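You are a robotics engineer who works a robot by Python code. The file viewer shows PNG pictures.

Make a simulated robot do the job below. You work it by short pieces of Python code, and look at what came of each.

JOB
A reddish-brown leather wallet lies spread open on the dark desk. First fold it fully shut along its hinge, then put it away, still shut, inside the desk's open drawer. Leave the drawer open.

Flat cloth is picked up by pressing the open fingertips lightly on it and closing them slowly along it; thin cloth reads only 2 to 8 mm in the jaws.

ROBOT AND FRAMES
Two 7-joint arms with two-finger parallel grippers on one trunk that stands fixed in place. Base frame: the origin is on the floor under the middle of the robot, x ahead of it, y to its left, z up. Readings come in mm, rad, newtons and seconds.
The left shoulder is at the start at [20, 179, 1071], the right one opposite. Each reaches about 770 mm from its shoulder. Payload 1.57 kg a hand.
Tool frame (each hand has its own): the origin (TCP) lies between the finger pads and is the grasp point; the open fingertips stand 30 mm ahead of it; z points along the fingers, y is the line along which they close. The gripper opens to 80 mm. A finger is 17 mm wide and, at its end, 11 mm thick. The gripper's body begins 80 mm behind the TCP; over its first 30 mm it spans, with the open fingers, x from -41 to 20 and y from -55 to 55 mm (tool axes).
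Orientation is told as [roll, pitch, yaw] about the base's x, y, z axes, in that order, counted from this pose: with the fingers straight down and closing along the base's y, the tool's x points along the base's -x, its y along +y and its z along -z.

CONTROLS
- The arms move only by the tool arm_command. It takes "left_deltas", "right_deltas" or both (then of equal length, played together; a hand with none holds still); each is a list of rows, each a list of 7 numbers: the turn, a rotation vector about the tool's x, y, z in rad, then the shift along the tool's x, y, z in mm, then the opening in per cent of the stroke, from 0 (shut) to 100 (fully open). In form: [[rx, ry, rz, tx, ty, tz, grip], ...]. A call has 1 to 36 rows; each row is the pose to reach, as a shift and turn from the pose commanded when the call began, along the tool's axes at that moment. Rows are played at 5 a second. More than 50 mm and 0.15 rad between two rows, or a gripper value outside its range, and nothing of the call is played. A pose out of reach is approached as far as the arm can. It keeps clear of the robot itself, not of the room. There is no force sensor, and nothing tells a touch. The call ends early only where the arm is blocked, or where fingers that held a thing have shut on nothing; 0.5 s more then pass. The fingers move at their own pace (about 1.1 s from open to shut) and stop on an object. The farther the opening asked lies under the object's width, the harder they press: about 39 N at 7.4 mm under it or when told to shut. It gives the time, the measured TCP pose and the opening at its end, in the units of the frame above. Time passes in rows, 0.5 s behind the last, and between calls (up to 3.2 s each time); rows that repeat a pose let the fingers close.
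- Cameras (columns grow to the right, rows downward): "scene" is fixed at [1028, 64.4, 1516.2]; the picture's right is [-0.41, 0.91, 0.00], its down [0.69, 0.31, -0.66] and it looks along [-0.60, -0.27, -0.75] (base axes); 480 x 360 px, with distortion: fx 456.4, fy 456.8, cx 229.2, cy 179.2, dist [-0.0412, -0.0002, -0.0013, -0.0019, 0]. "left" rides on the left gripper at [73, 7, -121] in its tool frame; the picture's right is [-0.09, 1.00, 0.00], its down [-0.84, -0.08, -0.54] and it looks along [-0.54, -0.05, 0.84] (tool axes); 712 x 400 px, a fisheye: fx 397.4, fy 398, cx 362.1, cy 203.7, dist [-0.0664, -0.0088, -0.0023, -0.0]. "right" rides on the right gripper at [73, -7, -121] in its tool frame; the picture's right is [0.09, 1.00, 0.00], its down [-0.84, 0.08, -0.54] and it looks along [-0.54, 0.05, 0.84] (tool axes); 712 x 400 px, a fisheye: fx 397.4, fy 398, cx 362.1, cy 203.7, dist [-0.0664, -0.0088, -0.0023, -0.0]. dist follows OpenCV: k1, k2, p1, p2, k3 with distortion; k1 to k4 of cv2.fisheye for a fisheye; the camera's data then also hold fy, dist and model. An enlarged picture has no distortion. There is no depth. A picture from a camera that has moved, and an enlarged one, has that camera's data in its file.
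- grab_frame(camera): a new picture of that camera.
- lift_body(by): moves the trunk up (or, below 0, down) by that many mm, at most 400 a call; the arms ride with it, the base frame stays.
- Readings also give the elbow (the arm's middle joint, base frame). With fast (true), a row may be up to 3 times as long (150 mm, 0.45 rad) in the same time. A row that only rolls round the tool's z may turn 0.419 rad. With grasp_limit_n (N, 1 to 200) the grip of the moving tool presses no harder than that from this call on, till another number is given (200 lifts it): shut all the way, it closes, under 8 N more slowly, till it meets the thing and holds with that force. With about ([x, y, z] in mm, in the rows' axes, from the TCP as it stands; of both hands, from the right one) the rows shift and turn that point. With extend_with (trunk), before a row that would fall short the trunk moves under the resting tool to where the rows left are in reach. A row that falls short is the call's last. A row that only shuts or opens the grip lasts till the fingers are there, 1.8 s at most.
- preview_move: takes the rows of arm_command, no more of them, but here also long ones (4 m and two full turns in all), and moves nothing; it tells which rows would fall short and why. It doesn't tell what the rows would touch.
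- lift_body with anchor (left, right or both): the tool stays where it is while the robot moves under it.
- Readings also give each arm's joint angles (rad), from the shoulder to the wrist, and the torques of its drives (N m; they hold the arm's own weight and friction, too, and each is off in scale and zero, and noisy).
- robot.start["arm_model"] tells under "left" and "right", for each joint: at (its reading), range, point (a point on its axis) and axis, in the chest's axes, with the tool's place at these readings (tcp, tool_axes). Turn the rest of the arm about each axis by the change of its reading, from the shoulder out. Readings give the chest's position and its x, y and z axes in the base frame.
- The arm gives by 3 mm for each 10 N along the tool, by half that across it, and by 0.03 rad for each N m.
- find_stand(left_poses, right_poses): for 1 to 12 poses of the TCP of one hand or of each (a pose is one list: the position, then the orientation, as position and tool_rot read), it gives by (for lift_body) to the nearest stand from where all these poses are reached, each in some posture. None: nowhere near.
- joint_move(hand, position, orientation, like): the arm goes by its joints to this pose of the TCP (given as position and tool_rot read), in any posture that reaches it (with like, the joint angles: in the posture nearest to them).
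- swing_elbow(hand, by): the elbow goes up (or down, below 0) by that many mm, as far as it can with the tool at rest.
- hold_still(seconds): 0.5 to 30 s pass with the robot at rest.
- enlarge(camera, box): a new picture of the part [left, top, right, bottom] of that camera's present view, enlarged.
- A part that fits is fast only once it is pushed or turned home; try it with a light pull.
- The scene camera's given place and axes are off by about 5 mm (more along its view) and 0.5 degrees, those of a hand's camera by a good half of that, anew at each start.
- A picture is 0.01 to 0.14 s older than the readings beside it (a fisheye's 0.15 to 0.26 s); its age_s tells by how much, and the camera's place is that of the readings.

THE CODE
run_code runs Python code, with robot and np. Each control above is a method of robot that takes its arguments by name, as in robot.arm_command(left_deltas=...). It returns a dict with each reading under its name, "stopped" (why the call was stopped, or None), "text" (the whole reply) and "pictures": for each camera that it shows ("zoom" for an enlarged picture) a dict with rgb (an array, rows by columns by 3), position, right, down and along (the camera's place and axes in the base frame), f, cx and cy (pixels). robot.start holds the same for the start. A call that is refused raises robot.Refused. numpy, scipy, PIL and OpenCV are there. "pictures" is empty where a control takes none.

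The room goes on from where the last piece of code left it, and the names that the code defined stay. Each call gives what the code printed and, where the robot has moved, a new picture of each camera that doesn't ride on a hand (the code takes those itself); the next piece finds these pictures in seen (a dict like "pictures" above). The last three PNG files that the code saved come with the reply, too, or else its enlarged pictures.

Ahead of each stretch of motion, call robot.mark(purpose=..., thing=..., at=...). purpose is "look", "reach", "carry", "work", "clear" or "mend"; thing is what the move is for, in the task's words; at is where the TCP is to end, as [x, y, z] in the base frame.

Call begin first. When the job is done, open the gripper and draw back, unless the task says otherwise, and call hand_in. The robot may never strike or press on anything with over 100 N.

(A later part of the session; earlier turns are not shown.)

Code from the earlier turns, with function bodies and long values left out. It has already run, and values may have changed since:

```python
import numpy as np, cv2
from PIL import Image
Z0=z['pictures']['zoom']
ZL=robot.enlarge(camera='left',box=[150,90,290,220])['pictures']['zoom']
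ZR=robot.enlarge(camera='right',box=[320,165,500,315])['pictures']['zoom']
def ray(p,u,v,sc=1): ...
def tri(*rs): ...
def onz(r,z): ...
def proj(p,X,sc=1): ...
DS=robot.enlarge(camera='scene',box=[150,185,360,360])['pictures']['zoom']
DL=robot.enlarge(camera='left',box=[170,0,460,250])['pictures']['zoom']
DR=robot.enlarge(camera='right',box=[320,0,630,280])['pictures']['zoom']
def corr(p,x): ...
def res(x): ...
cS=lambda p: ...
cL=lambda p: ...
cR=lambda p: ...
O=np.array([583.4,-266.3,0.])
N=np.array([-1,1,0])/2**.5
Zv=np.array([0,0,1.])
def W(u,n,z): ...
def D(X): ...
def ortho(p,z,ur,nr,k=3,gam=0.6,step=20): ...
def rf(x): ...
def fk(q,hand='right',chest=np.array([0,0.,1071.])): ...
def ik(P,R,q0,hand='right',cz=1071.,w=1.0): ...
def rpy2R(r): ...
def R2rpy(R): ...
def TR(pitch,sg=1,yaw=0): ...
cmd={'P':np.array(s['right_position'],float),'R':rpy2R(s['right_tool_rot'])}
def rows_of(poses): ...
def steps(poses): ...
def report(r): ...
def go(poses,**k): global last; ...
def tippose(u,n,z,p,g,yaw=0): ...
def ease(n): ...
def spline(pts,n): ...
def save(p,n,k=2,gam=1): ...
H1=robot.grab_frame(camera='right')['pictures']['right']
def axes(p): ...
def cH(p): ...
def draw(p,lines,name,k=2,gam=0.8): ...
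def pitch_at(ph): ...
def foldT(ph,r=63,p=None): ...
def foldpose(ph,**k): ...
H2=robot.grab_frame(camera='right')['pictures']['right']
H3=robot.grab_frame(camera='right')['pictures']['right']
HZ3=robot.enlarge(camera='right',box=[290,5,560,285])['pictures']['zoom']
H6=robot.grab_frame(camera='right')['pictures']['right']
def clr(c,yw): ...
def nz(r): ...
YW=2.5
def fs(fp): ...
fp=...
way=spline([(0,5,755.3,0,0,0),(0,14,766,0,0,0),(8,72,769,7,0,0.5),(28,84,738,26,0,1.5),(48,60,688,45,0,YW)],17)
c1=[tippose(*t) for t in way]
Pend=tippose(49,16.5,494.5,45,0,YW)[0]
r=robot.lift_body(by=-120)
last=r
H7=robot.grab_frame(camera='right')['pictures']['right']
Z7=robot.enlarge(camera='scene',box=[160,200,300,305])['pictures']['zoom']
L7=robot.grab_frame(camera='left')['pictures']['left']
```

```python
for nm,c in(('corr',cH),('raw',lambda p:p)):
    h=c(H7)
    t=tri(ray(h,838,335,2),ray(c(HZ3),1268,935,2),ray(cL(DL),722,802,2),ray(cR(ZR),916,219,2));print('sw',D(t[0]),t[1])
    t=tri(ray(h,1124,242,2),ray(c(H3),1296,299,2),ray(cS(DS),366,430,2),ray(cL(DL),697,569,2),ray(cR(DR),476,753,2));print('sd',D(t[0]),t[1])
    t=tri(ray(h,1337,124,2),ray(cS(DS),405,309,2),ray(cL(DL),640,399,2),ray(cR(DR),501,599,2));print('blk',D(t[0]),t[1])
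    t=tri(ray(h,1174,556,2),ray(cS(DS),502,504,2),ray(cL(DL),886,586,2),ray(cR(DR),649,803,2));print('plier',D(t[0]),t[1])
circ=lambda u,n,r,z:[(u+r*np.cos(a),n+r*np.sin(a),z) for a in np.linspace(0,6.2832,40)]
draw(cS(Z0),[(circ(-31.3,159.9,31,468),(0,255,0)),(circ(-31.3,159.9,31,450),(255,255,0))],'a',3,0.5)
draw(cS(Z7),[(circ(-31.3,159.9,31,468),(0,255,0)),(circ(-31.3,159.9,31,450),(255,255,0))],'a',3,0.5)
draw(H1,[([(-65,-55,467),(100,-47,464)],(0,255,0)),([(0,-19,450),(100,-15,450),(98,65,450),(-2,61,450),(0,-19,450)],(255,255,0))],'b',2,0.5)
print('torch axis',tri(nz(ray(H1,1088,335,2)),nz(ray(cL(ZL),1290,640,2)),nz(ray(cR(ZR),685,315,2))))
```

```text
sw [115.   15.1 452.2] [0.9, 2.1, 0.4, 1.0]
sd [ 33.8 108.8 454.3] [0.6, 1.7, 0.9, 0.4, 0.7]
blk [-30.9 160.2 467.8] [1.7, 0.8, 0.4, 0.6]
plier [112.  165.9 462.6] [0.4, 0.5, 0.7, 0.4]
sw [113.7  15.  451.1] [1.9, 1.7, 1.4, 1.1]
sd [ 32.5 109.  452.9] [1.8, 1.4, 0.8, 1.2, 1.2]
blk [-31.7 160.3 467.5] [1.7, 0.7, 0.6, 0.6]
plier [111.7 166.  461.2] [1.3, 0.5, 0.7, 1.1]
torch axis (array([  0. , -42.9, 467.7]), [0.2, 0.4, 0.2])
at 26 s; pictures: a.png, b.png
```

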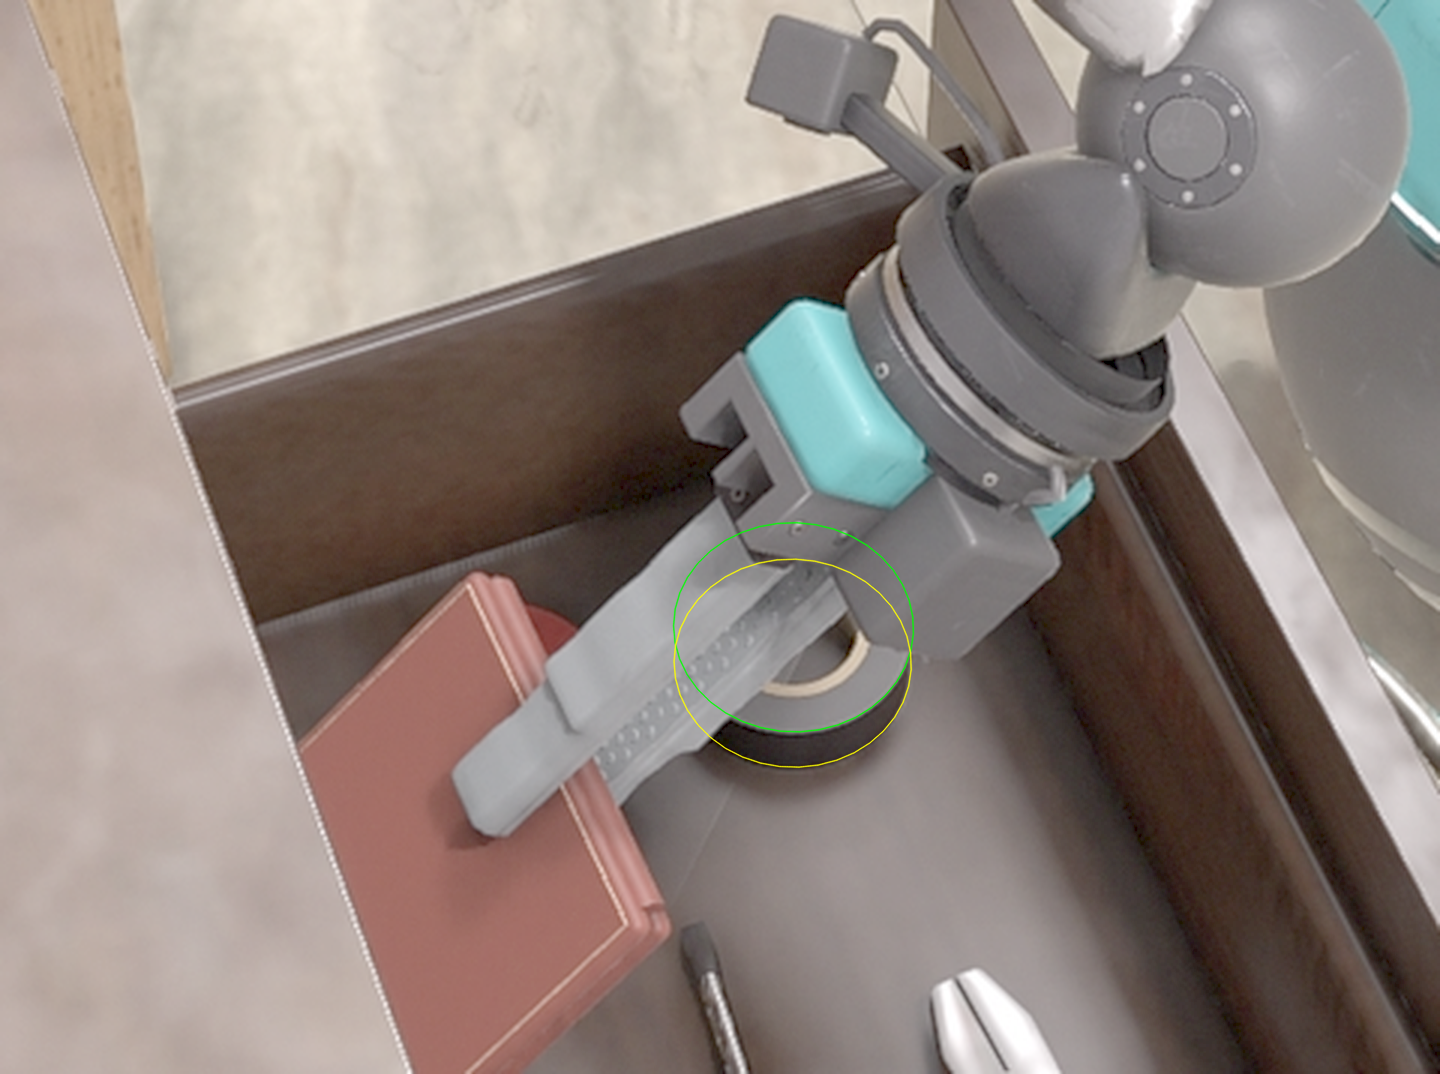

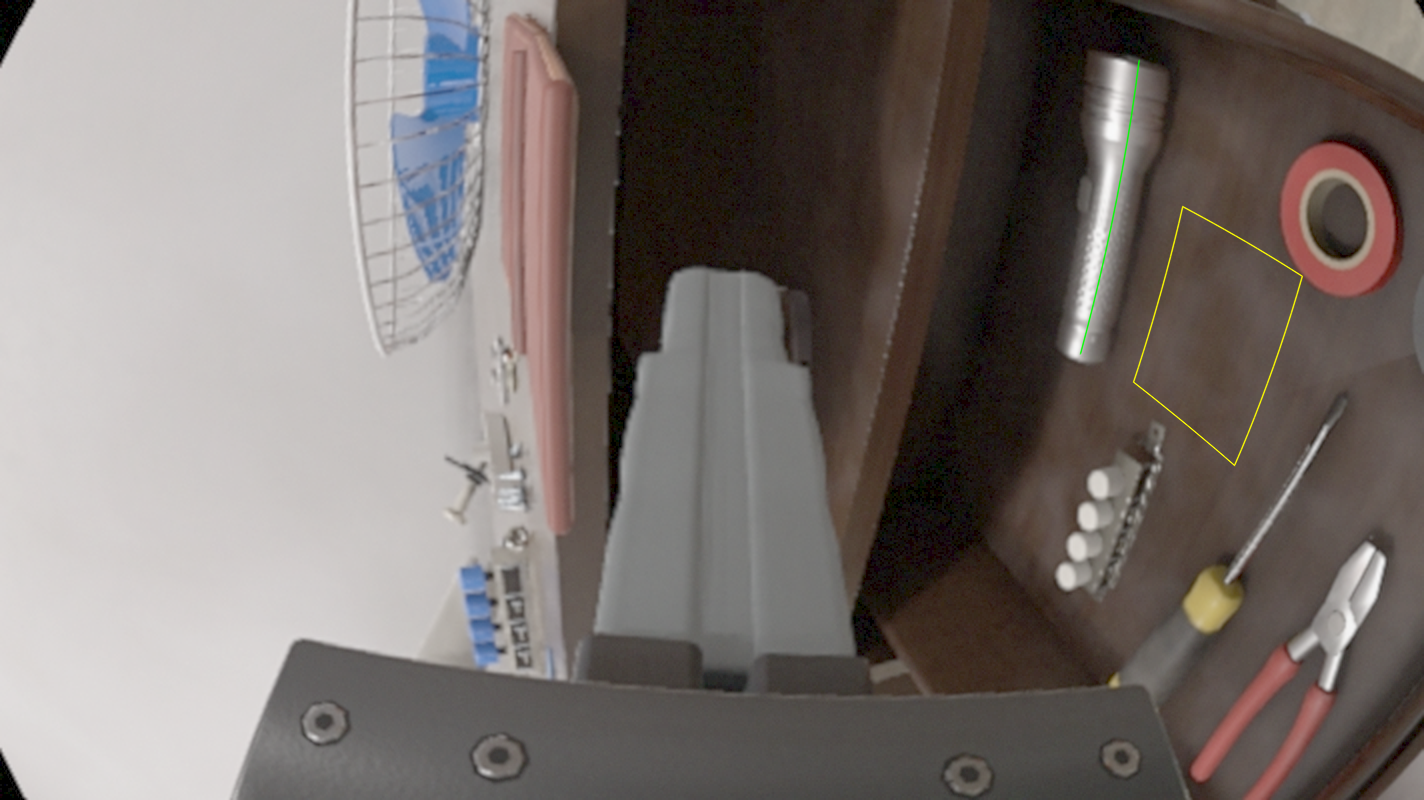

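```python
way=spline([(48,60,568,45,0,YW),(52,28,520,45,0,YW),(52.5,19.2,492.3,45,0,YW)],10)
c2=[tippose(*t) for t in way]
pv=robot.preview_move(right_deltas=rows_of(c2))['text'];print(pv,steps(c2))
assert 'every row' in pv
robot.mark(purpose='carry',thing='shut wallet, into the open drawer',at=[float(v) for v in c2[-1][0]])
r=go(c2)
H8=robot.grab_frame(camera='right')['pictures']['right'];save(H8,'h1',2,0.6)
L8=robot.enlarge(camera='left',box=[180,60,360,200])['pictures']['zoom'];save(L8,'l1',1.5,0.6)
HZ8=robot.enlarge(camera='right',box=[300,0,460,120])['pictures']['zoom'];save(HZ8,'z1',1.5,0.6)
```

```text
every row is in reach [(5.5, 0.0), (8.5, 0.0), (10.5, 0.0), (11.5, 0.0), (11.6, 0.0), (11.0, 0.0), (9.9, 0.0), (8.4, 0.0), (6.4, 0.0), (4.0, 0.0)]
stopped None t 28.4 TCP [ 51.6  41.4 512.9] tip [ 52.6  20.2 491.8] err [ 0.   1.  -0.6] roterr [ 0.004 -0.001  0.   ] gap 12.0
q [1.086, 0.148, -1.831, 0.63, 0.578, -0.995, 0.276] tau [12.56, 0.44, 2.27, -0.64, -0.67, -0.3, 0.02] elbow [275.1, -195.0, 807.8] chest [0.6, 0.2, 951.8]
at 28 s; pictures: scene, h1.png, l1.png, z1.png
```

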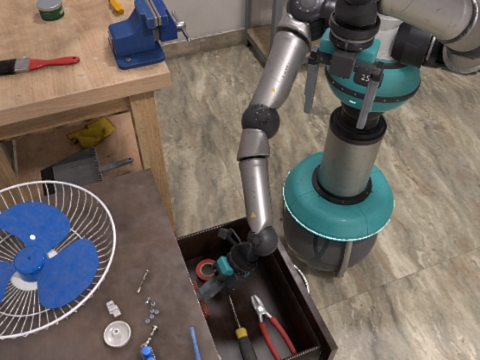

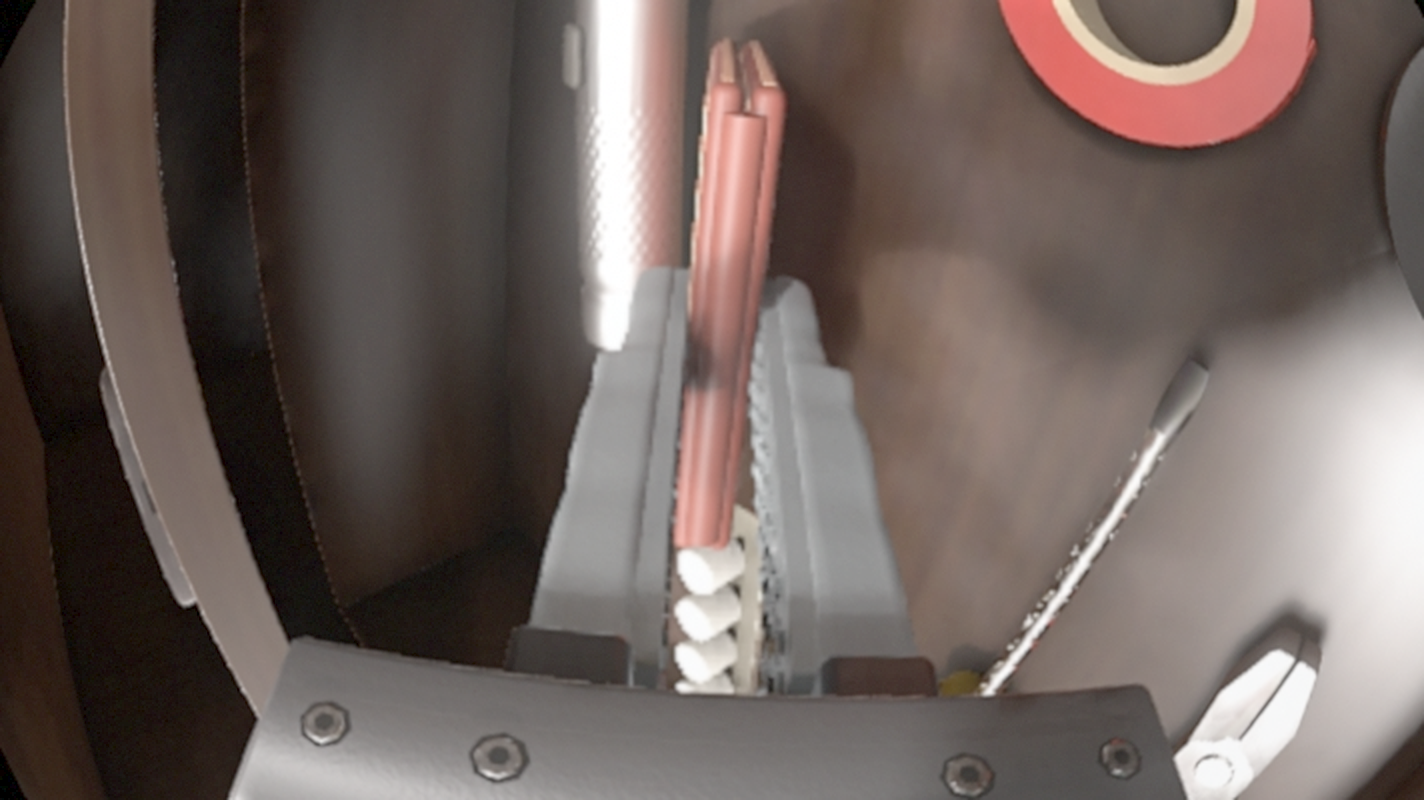

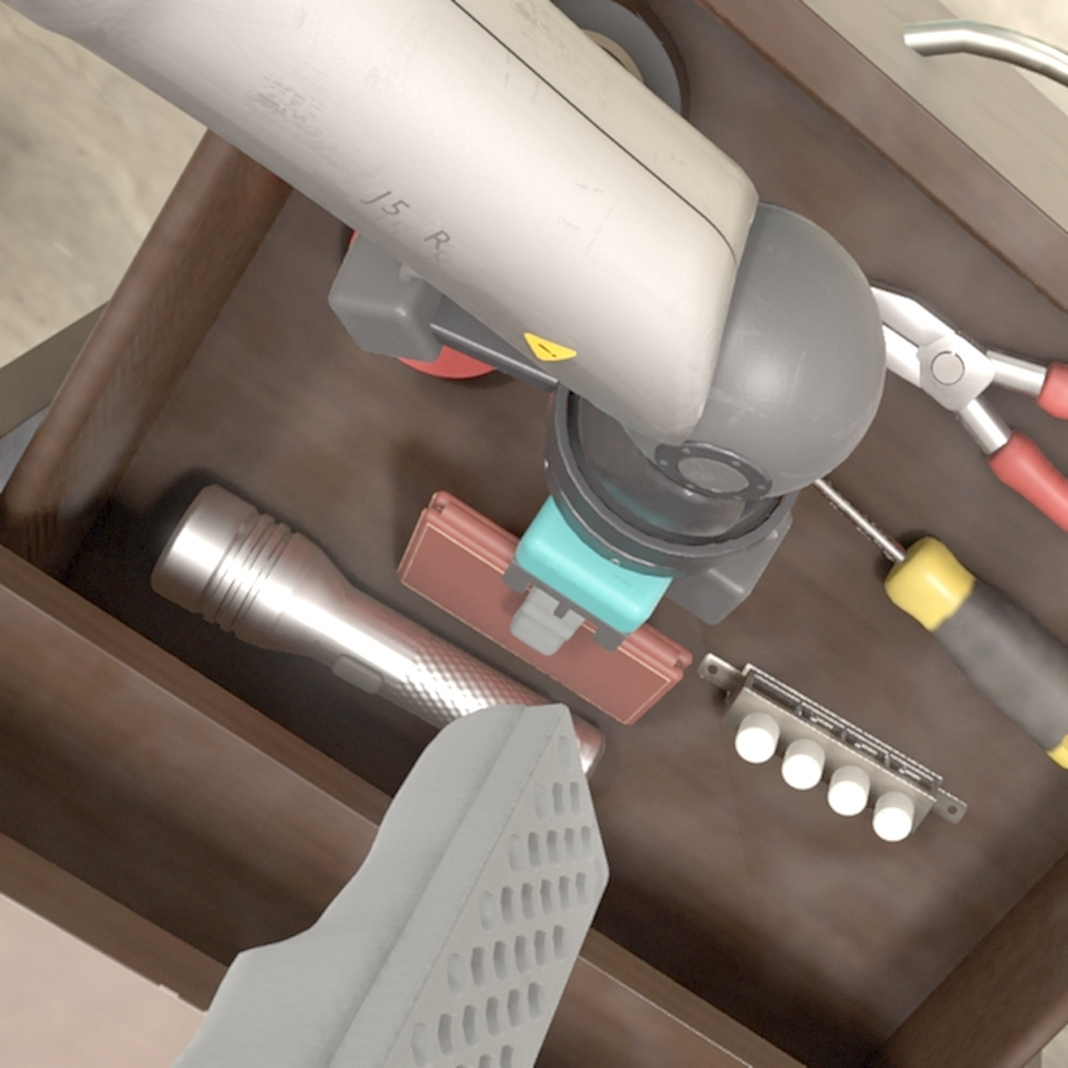

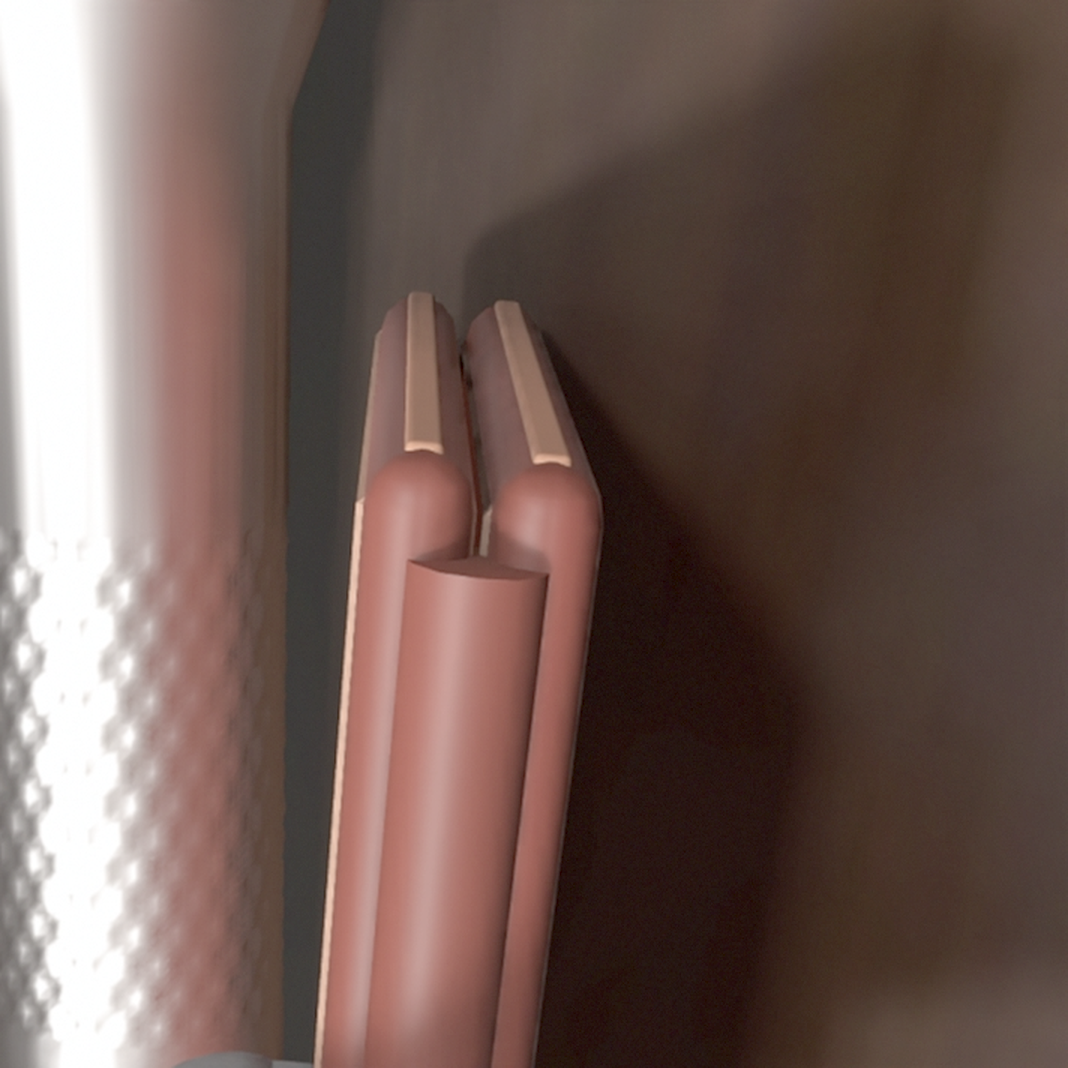

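```python
def relpose(m,z,p,gap):
    a=np.radians(YW);return tippose(52.5-(m-19.2)*np.sin(a),19.2+(m-19.2)*np.cos(a),z,p,gap/0.8,YW)
rl=[relpose(19.2,492.3,45,20)]
log=[]
for t in ease(11):
    al=np.radians(42.5+(8.5-42.5)*t);p=45+11*t;b=np.radians(p);ss=21.5-18.5*t;gap=20+16*min(1,t*1.4)
    piv=np.array([-16,447.6+1.2*t]);E=piv+78*np.array([np.cos(al),np.sin(al)])
    Q=E-ss*np.array([np.cos(b),np.sin(b)]);w=np.array([-np.sin(b),np.cos(b)]);T=Q+gap/2*w
    rl.append(relpose(T[0],T[1],p,gap));log.append([*T,*(Q-10*w)])
for dm in(4,9,13): rl.append(relpose(T[0]+dm,T[1],56,36))
print(np.round(log,1),steps(rl),'wrist',D(rl[-1][0]-210*rl[-1][1][:,2]))
pv=robot.preview_move(right_deltas=rows_of(rl))['text'];print(pv)
assert 'every row' in pv
robot.mark(purpose='carry',thing='shut wallet: lay it flat on the drawer floor',at=[float(v) for v in rl[-1][0]])
r=go(rl)
H9=robot.grab_frame(camera='right')['pictures']['right'];save(H9,'h1',2,0.6)
L9=robot.enlarge(camera='left',box=[180,60,360,200])['pictures']['zoom'];save(L9,'l1',1.5,0.6)
```

```text
[[ 21.  491.4  35.6 477. ]
 [ 23.6 490.1  39.  475.4]
 [ 26.7 488.3  43.2 473.2]
 [ 30.  486.1  47.7 470.5]
 [ 33.1 483.6  52.2 467.5]
 [ 35.9 480.8  56.4 464.4]
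 [ 38.1 478.   60.  461.2]
 [ 40.4 474.8  63.  458.2]
 [ 42.4 471.8  65.3 455.6]
 [ 43.8 469.4  66.8 453.6]
 [ 44.5 467.9  67.8 452.3]] [(0.0, 0.0), (1.8, 0.009), (2.5, 0.014), (3.1, 0.018), (3.3, 0.021), (3.4, 0.023), (3.2, 0.023), (3.0, 0.023), (3.4, 0.021), (3.1, 0.018), (2.4, 0.014), (1.5, 0.009), (4.0, 0.0), (5.0, 0.0), (4.0, 0.0)] wrist [ 45.  191.6 666.9]
every row is in reach
stopped None t 32.0 TCP [ 48.3  75.7 495.3] tip [ 49.   58.9 470.5] err [-1.8  1.4  2.5] roterr [0.004 0.    0.   ] gap 35.9
q [1.075, 0.194, -1.742, 0.724, 0.719, -1.021, 0.159] tau [12.27, 0.34, 2.67, -0.54, -0.39, -0.16, -0.1] elbow [274.1, -210.0, 809.0] chest [0.5, 0.3, 951.8]
at 32 s; pictures: scene, h1.png, l1.png
```

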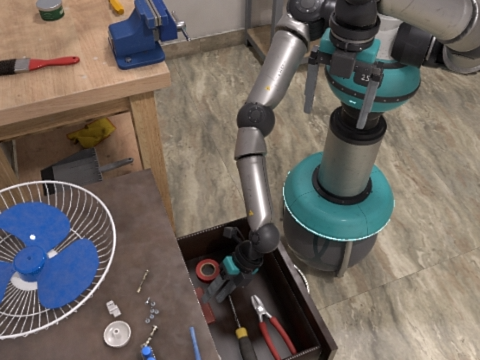

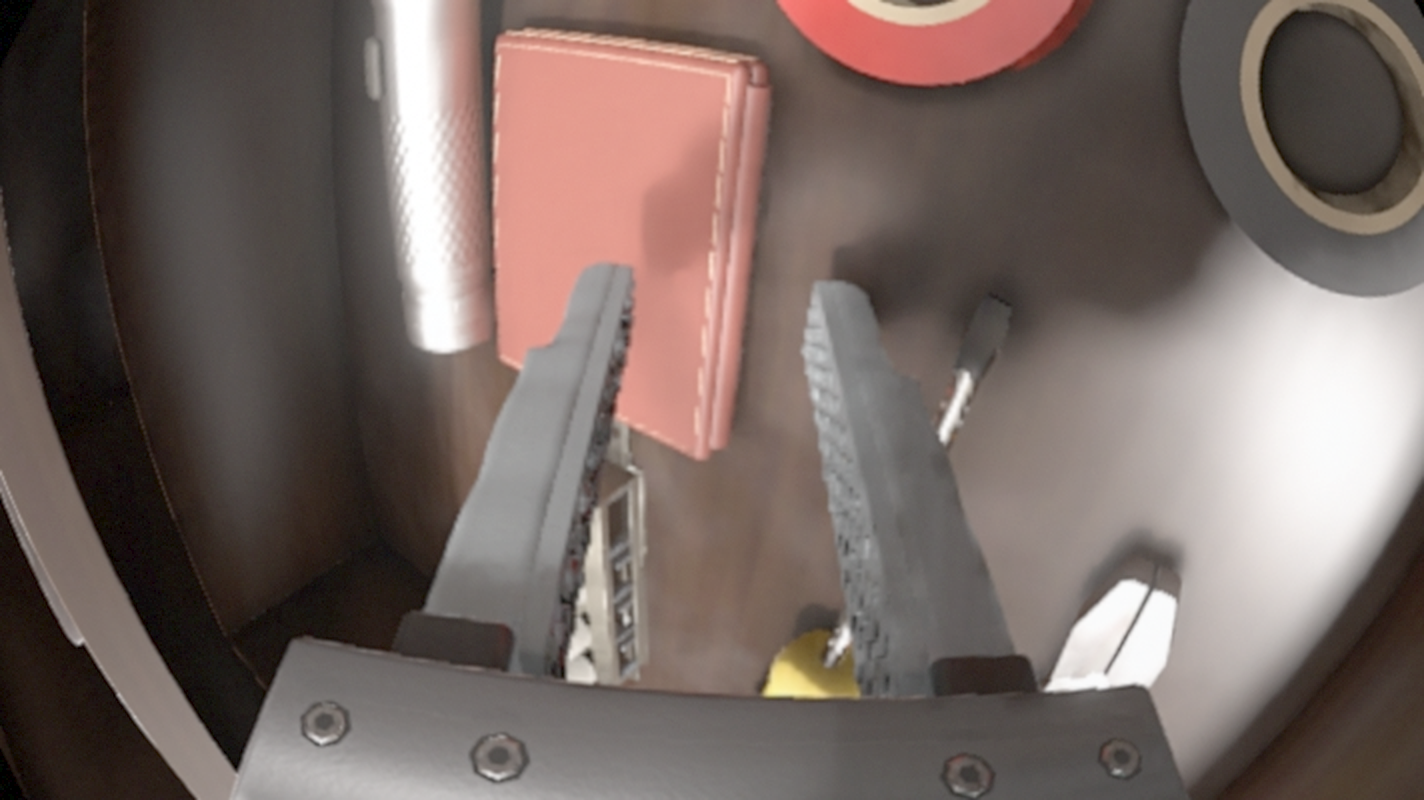

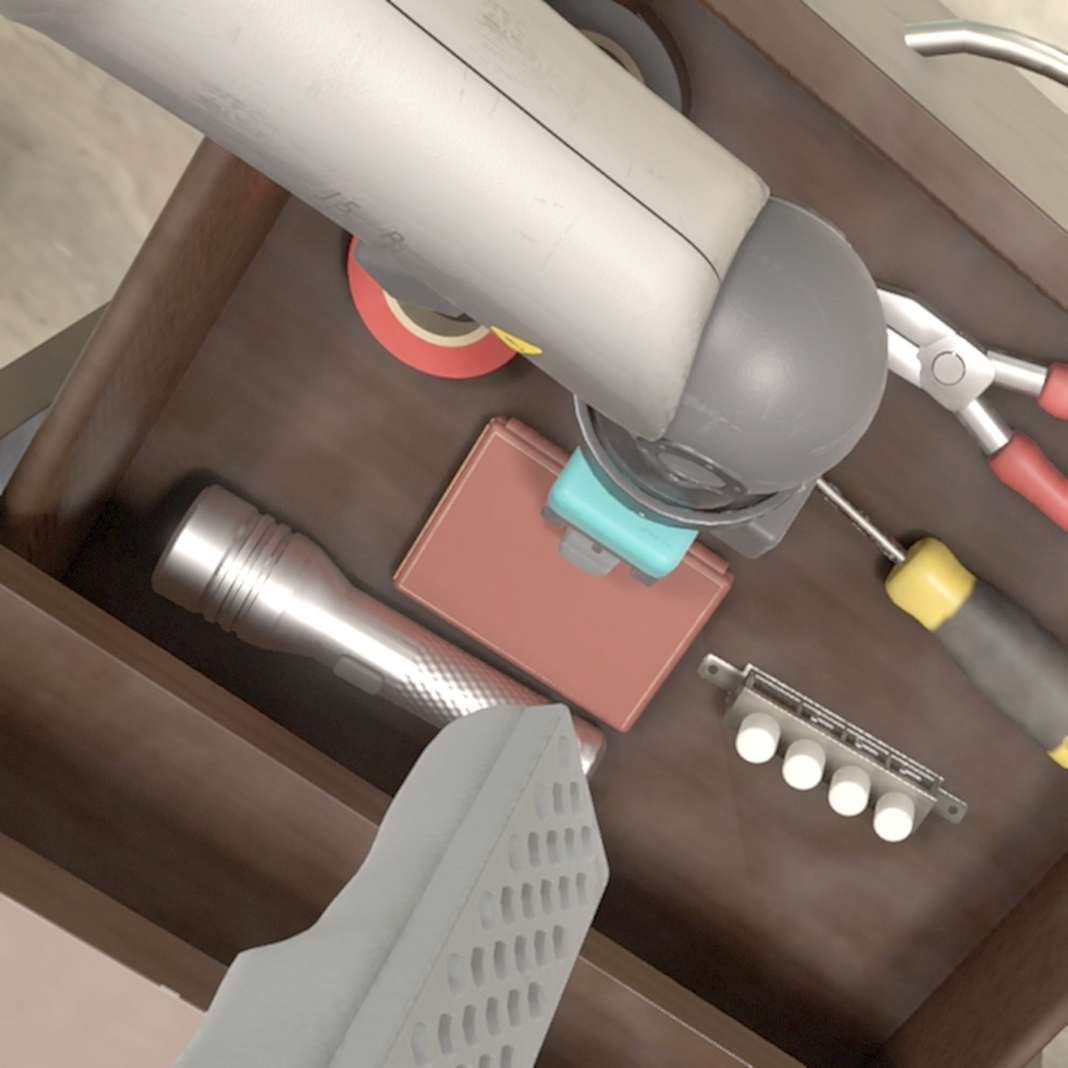

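```python
t0=D(cmd['P']+30*cmd['R'][:,2])
out=[tippose(*t) for t in spline([(*t0,56,45,YW),(49,62,510,56,50,YW),(20,82,615,54,90,YW),(-35,100,690,52,100,YW)],12)]
out=[(P,R,float(min(100,g))) for P,R,g in out]
pv=robot.preview_move(right_deltas=rows_of(out))['text'];print(pv,steps(out))
assert 'every row' in pv
robot.mark(purpose='clear',thing='shut wallet in the open drawer',at=[float(v) for v in out[-1][0]])
r=go(out)
HA=robot.grab_frame(camera='right')['pictures']['right'];save(HA,'h1',2,0.6)
LA=robot.enlarge(camera='left',box=[150,0,470,250])['pictures']['zoom']
Image.fromarray(ortho(cL(LA),460,(-130,300),(-100,270))).save('o2.png')
FA=robot.enlarge(camera='scene',box=[0,160,240,340])['pictures']['zoom'];save(FA,'z1')
```

```text
every row is in reach [(8.1, 0.0), (13.0, 0.0), (17.7, 0.0), (22.8, 0.002), (28.0, 0.008), (30.4, 0.012), (29.0, 0.011), (26.0, 0.009), (24.2, 0.009), (21.2, 0.008), (16.7, 0.006), (10.9, 0.004)]
stopped None t 34.9 TCP [-35.6 120.6 714.4] tip [-34.7 102.3 690.7] err [0.2 2.1 0.8] roterr [-0.004 -0.004  0.002] gap 79.4
q [1.475, 0.745, -1.695, 1.918, 0.824, -1.658, 0.379] tau [10.29, 0.83, 4.97, -0.08, -0.42, -0.33, -0.1] elbow [253.2, -356.2, 924.1] chest [-0.8, -0.6, 951.0]
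at 35 s; pictures: scene, h1.png, o2.png, z1.png
```

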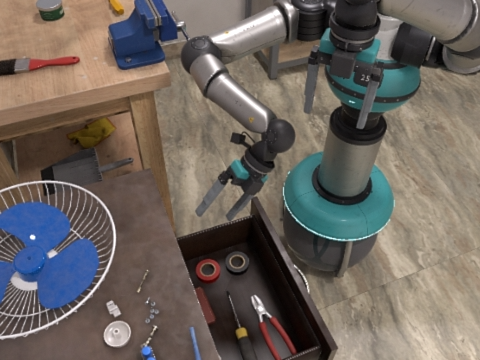

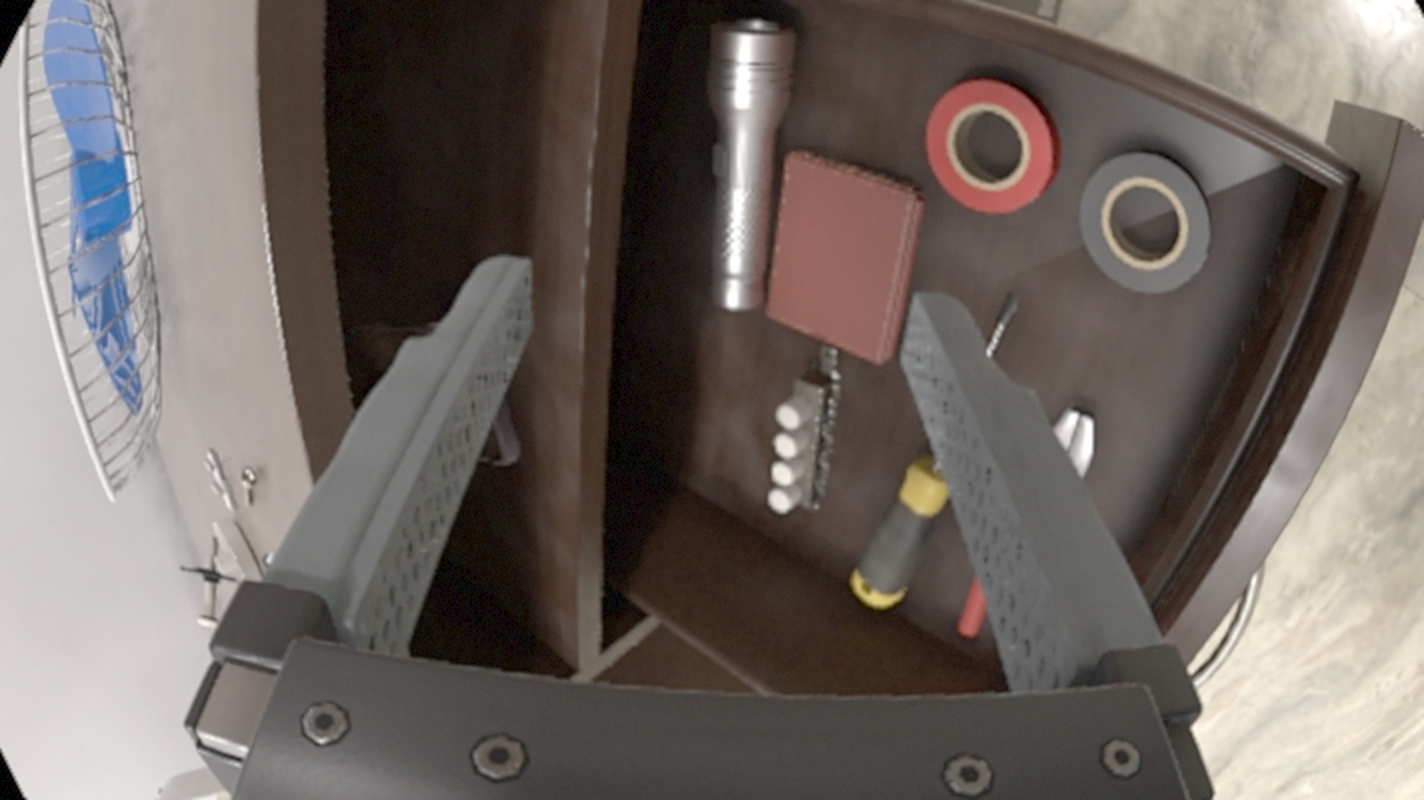

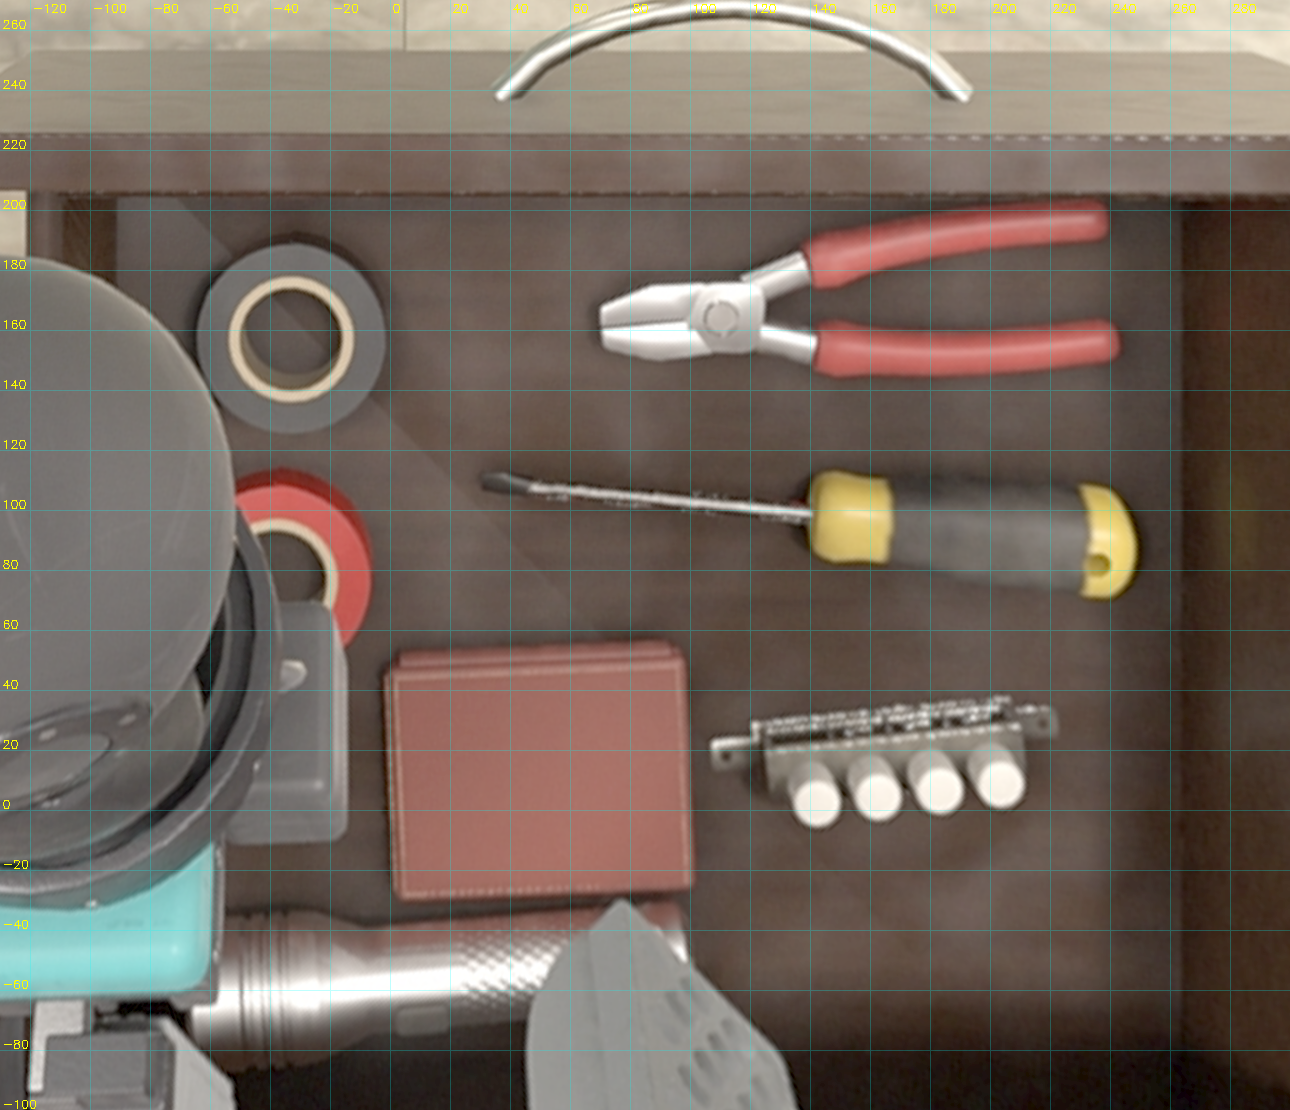

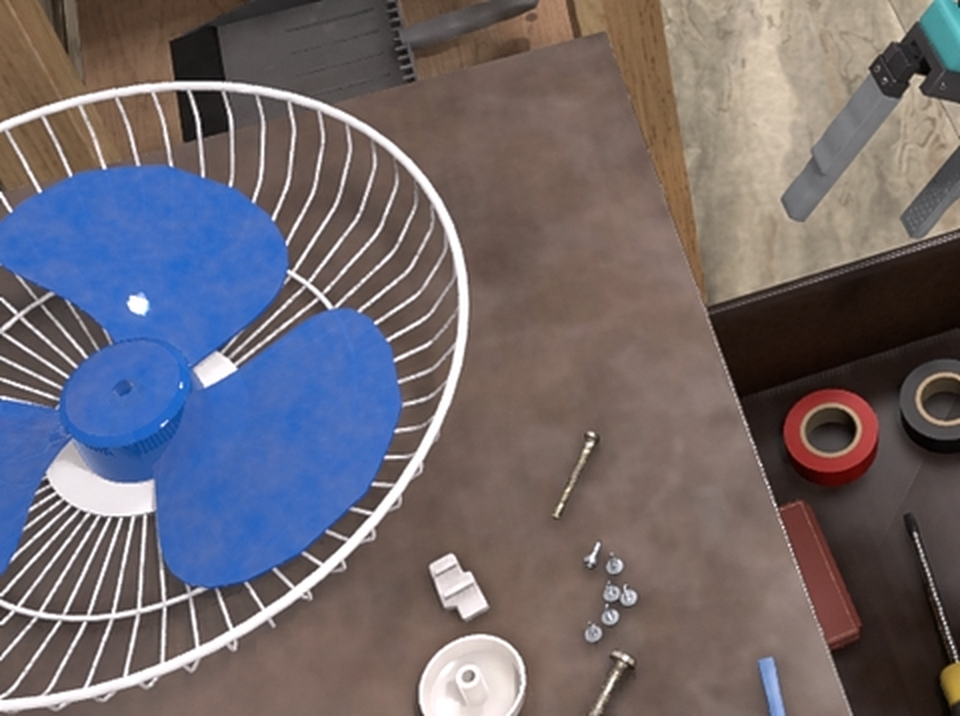

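Request:
hand_in()

```text
Handed in.
```

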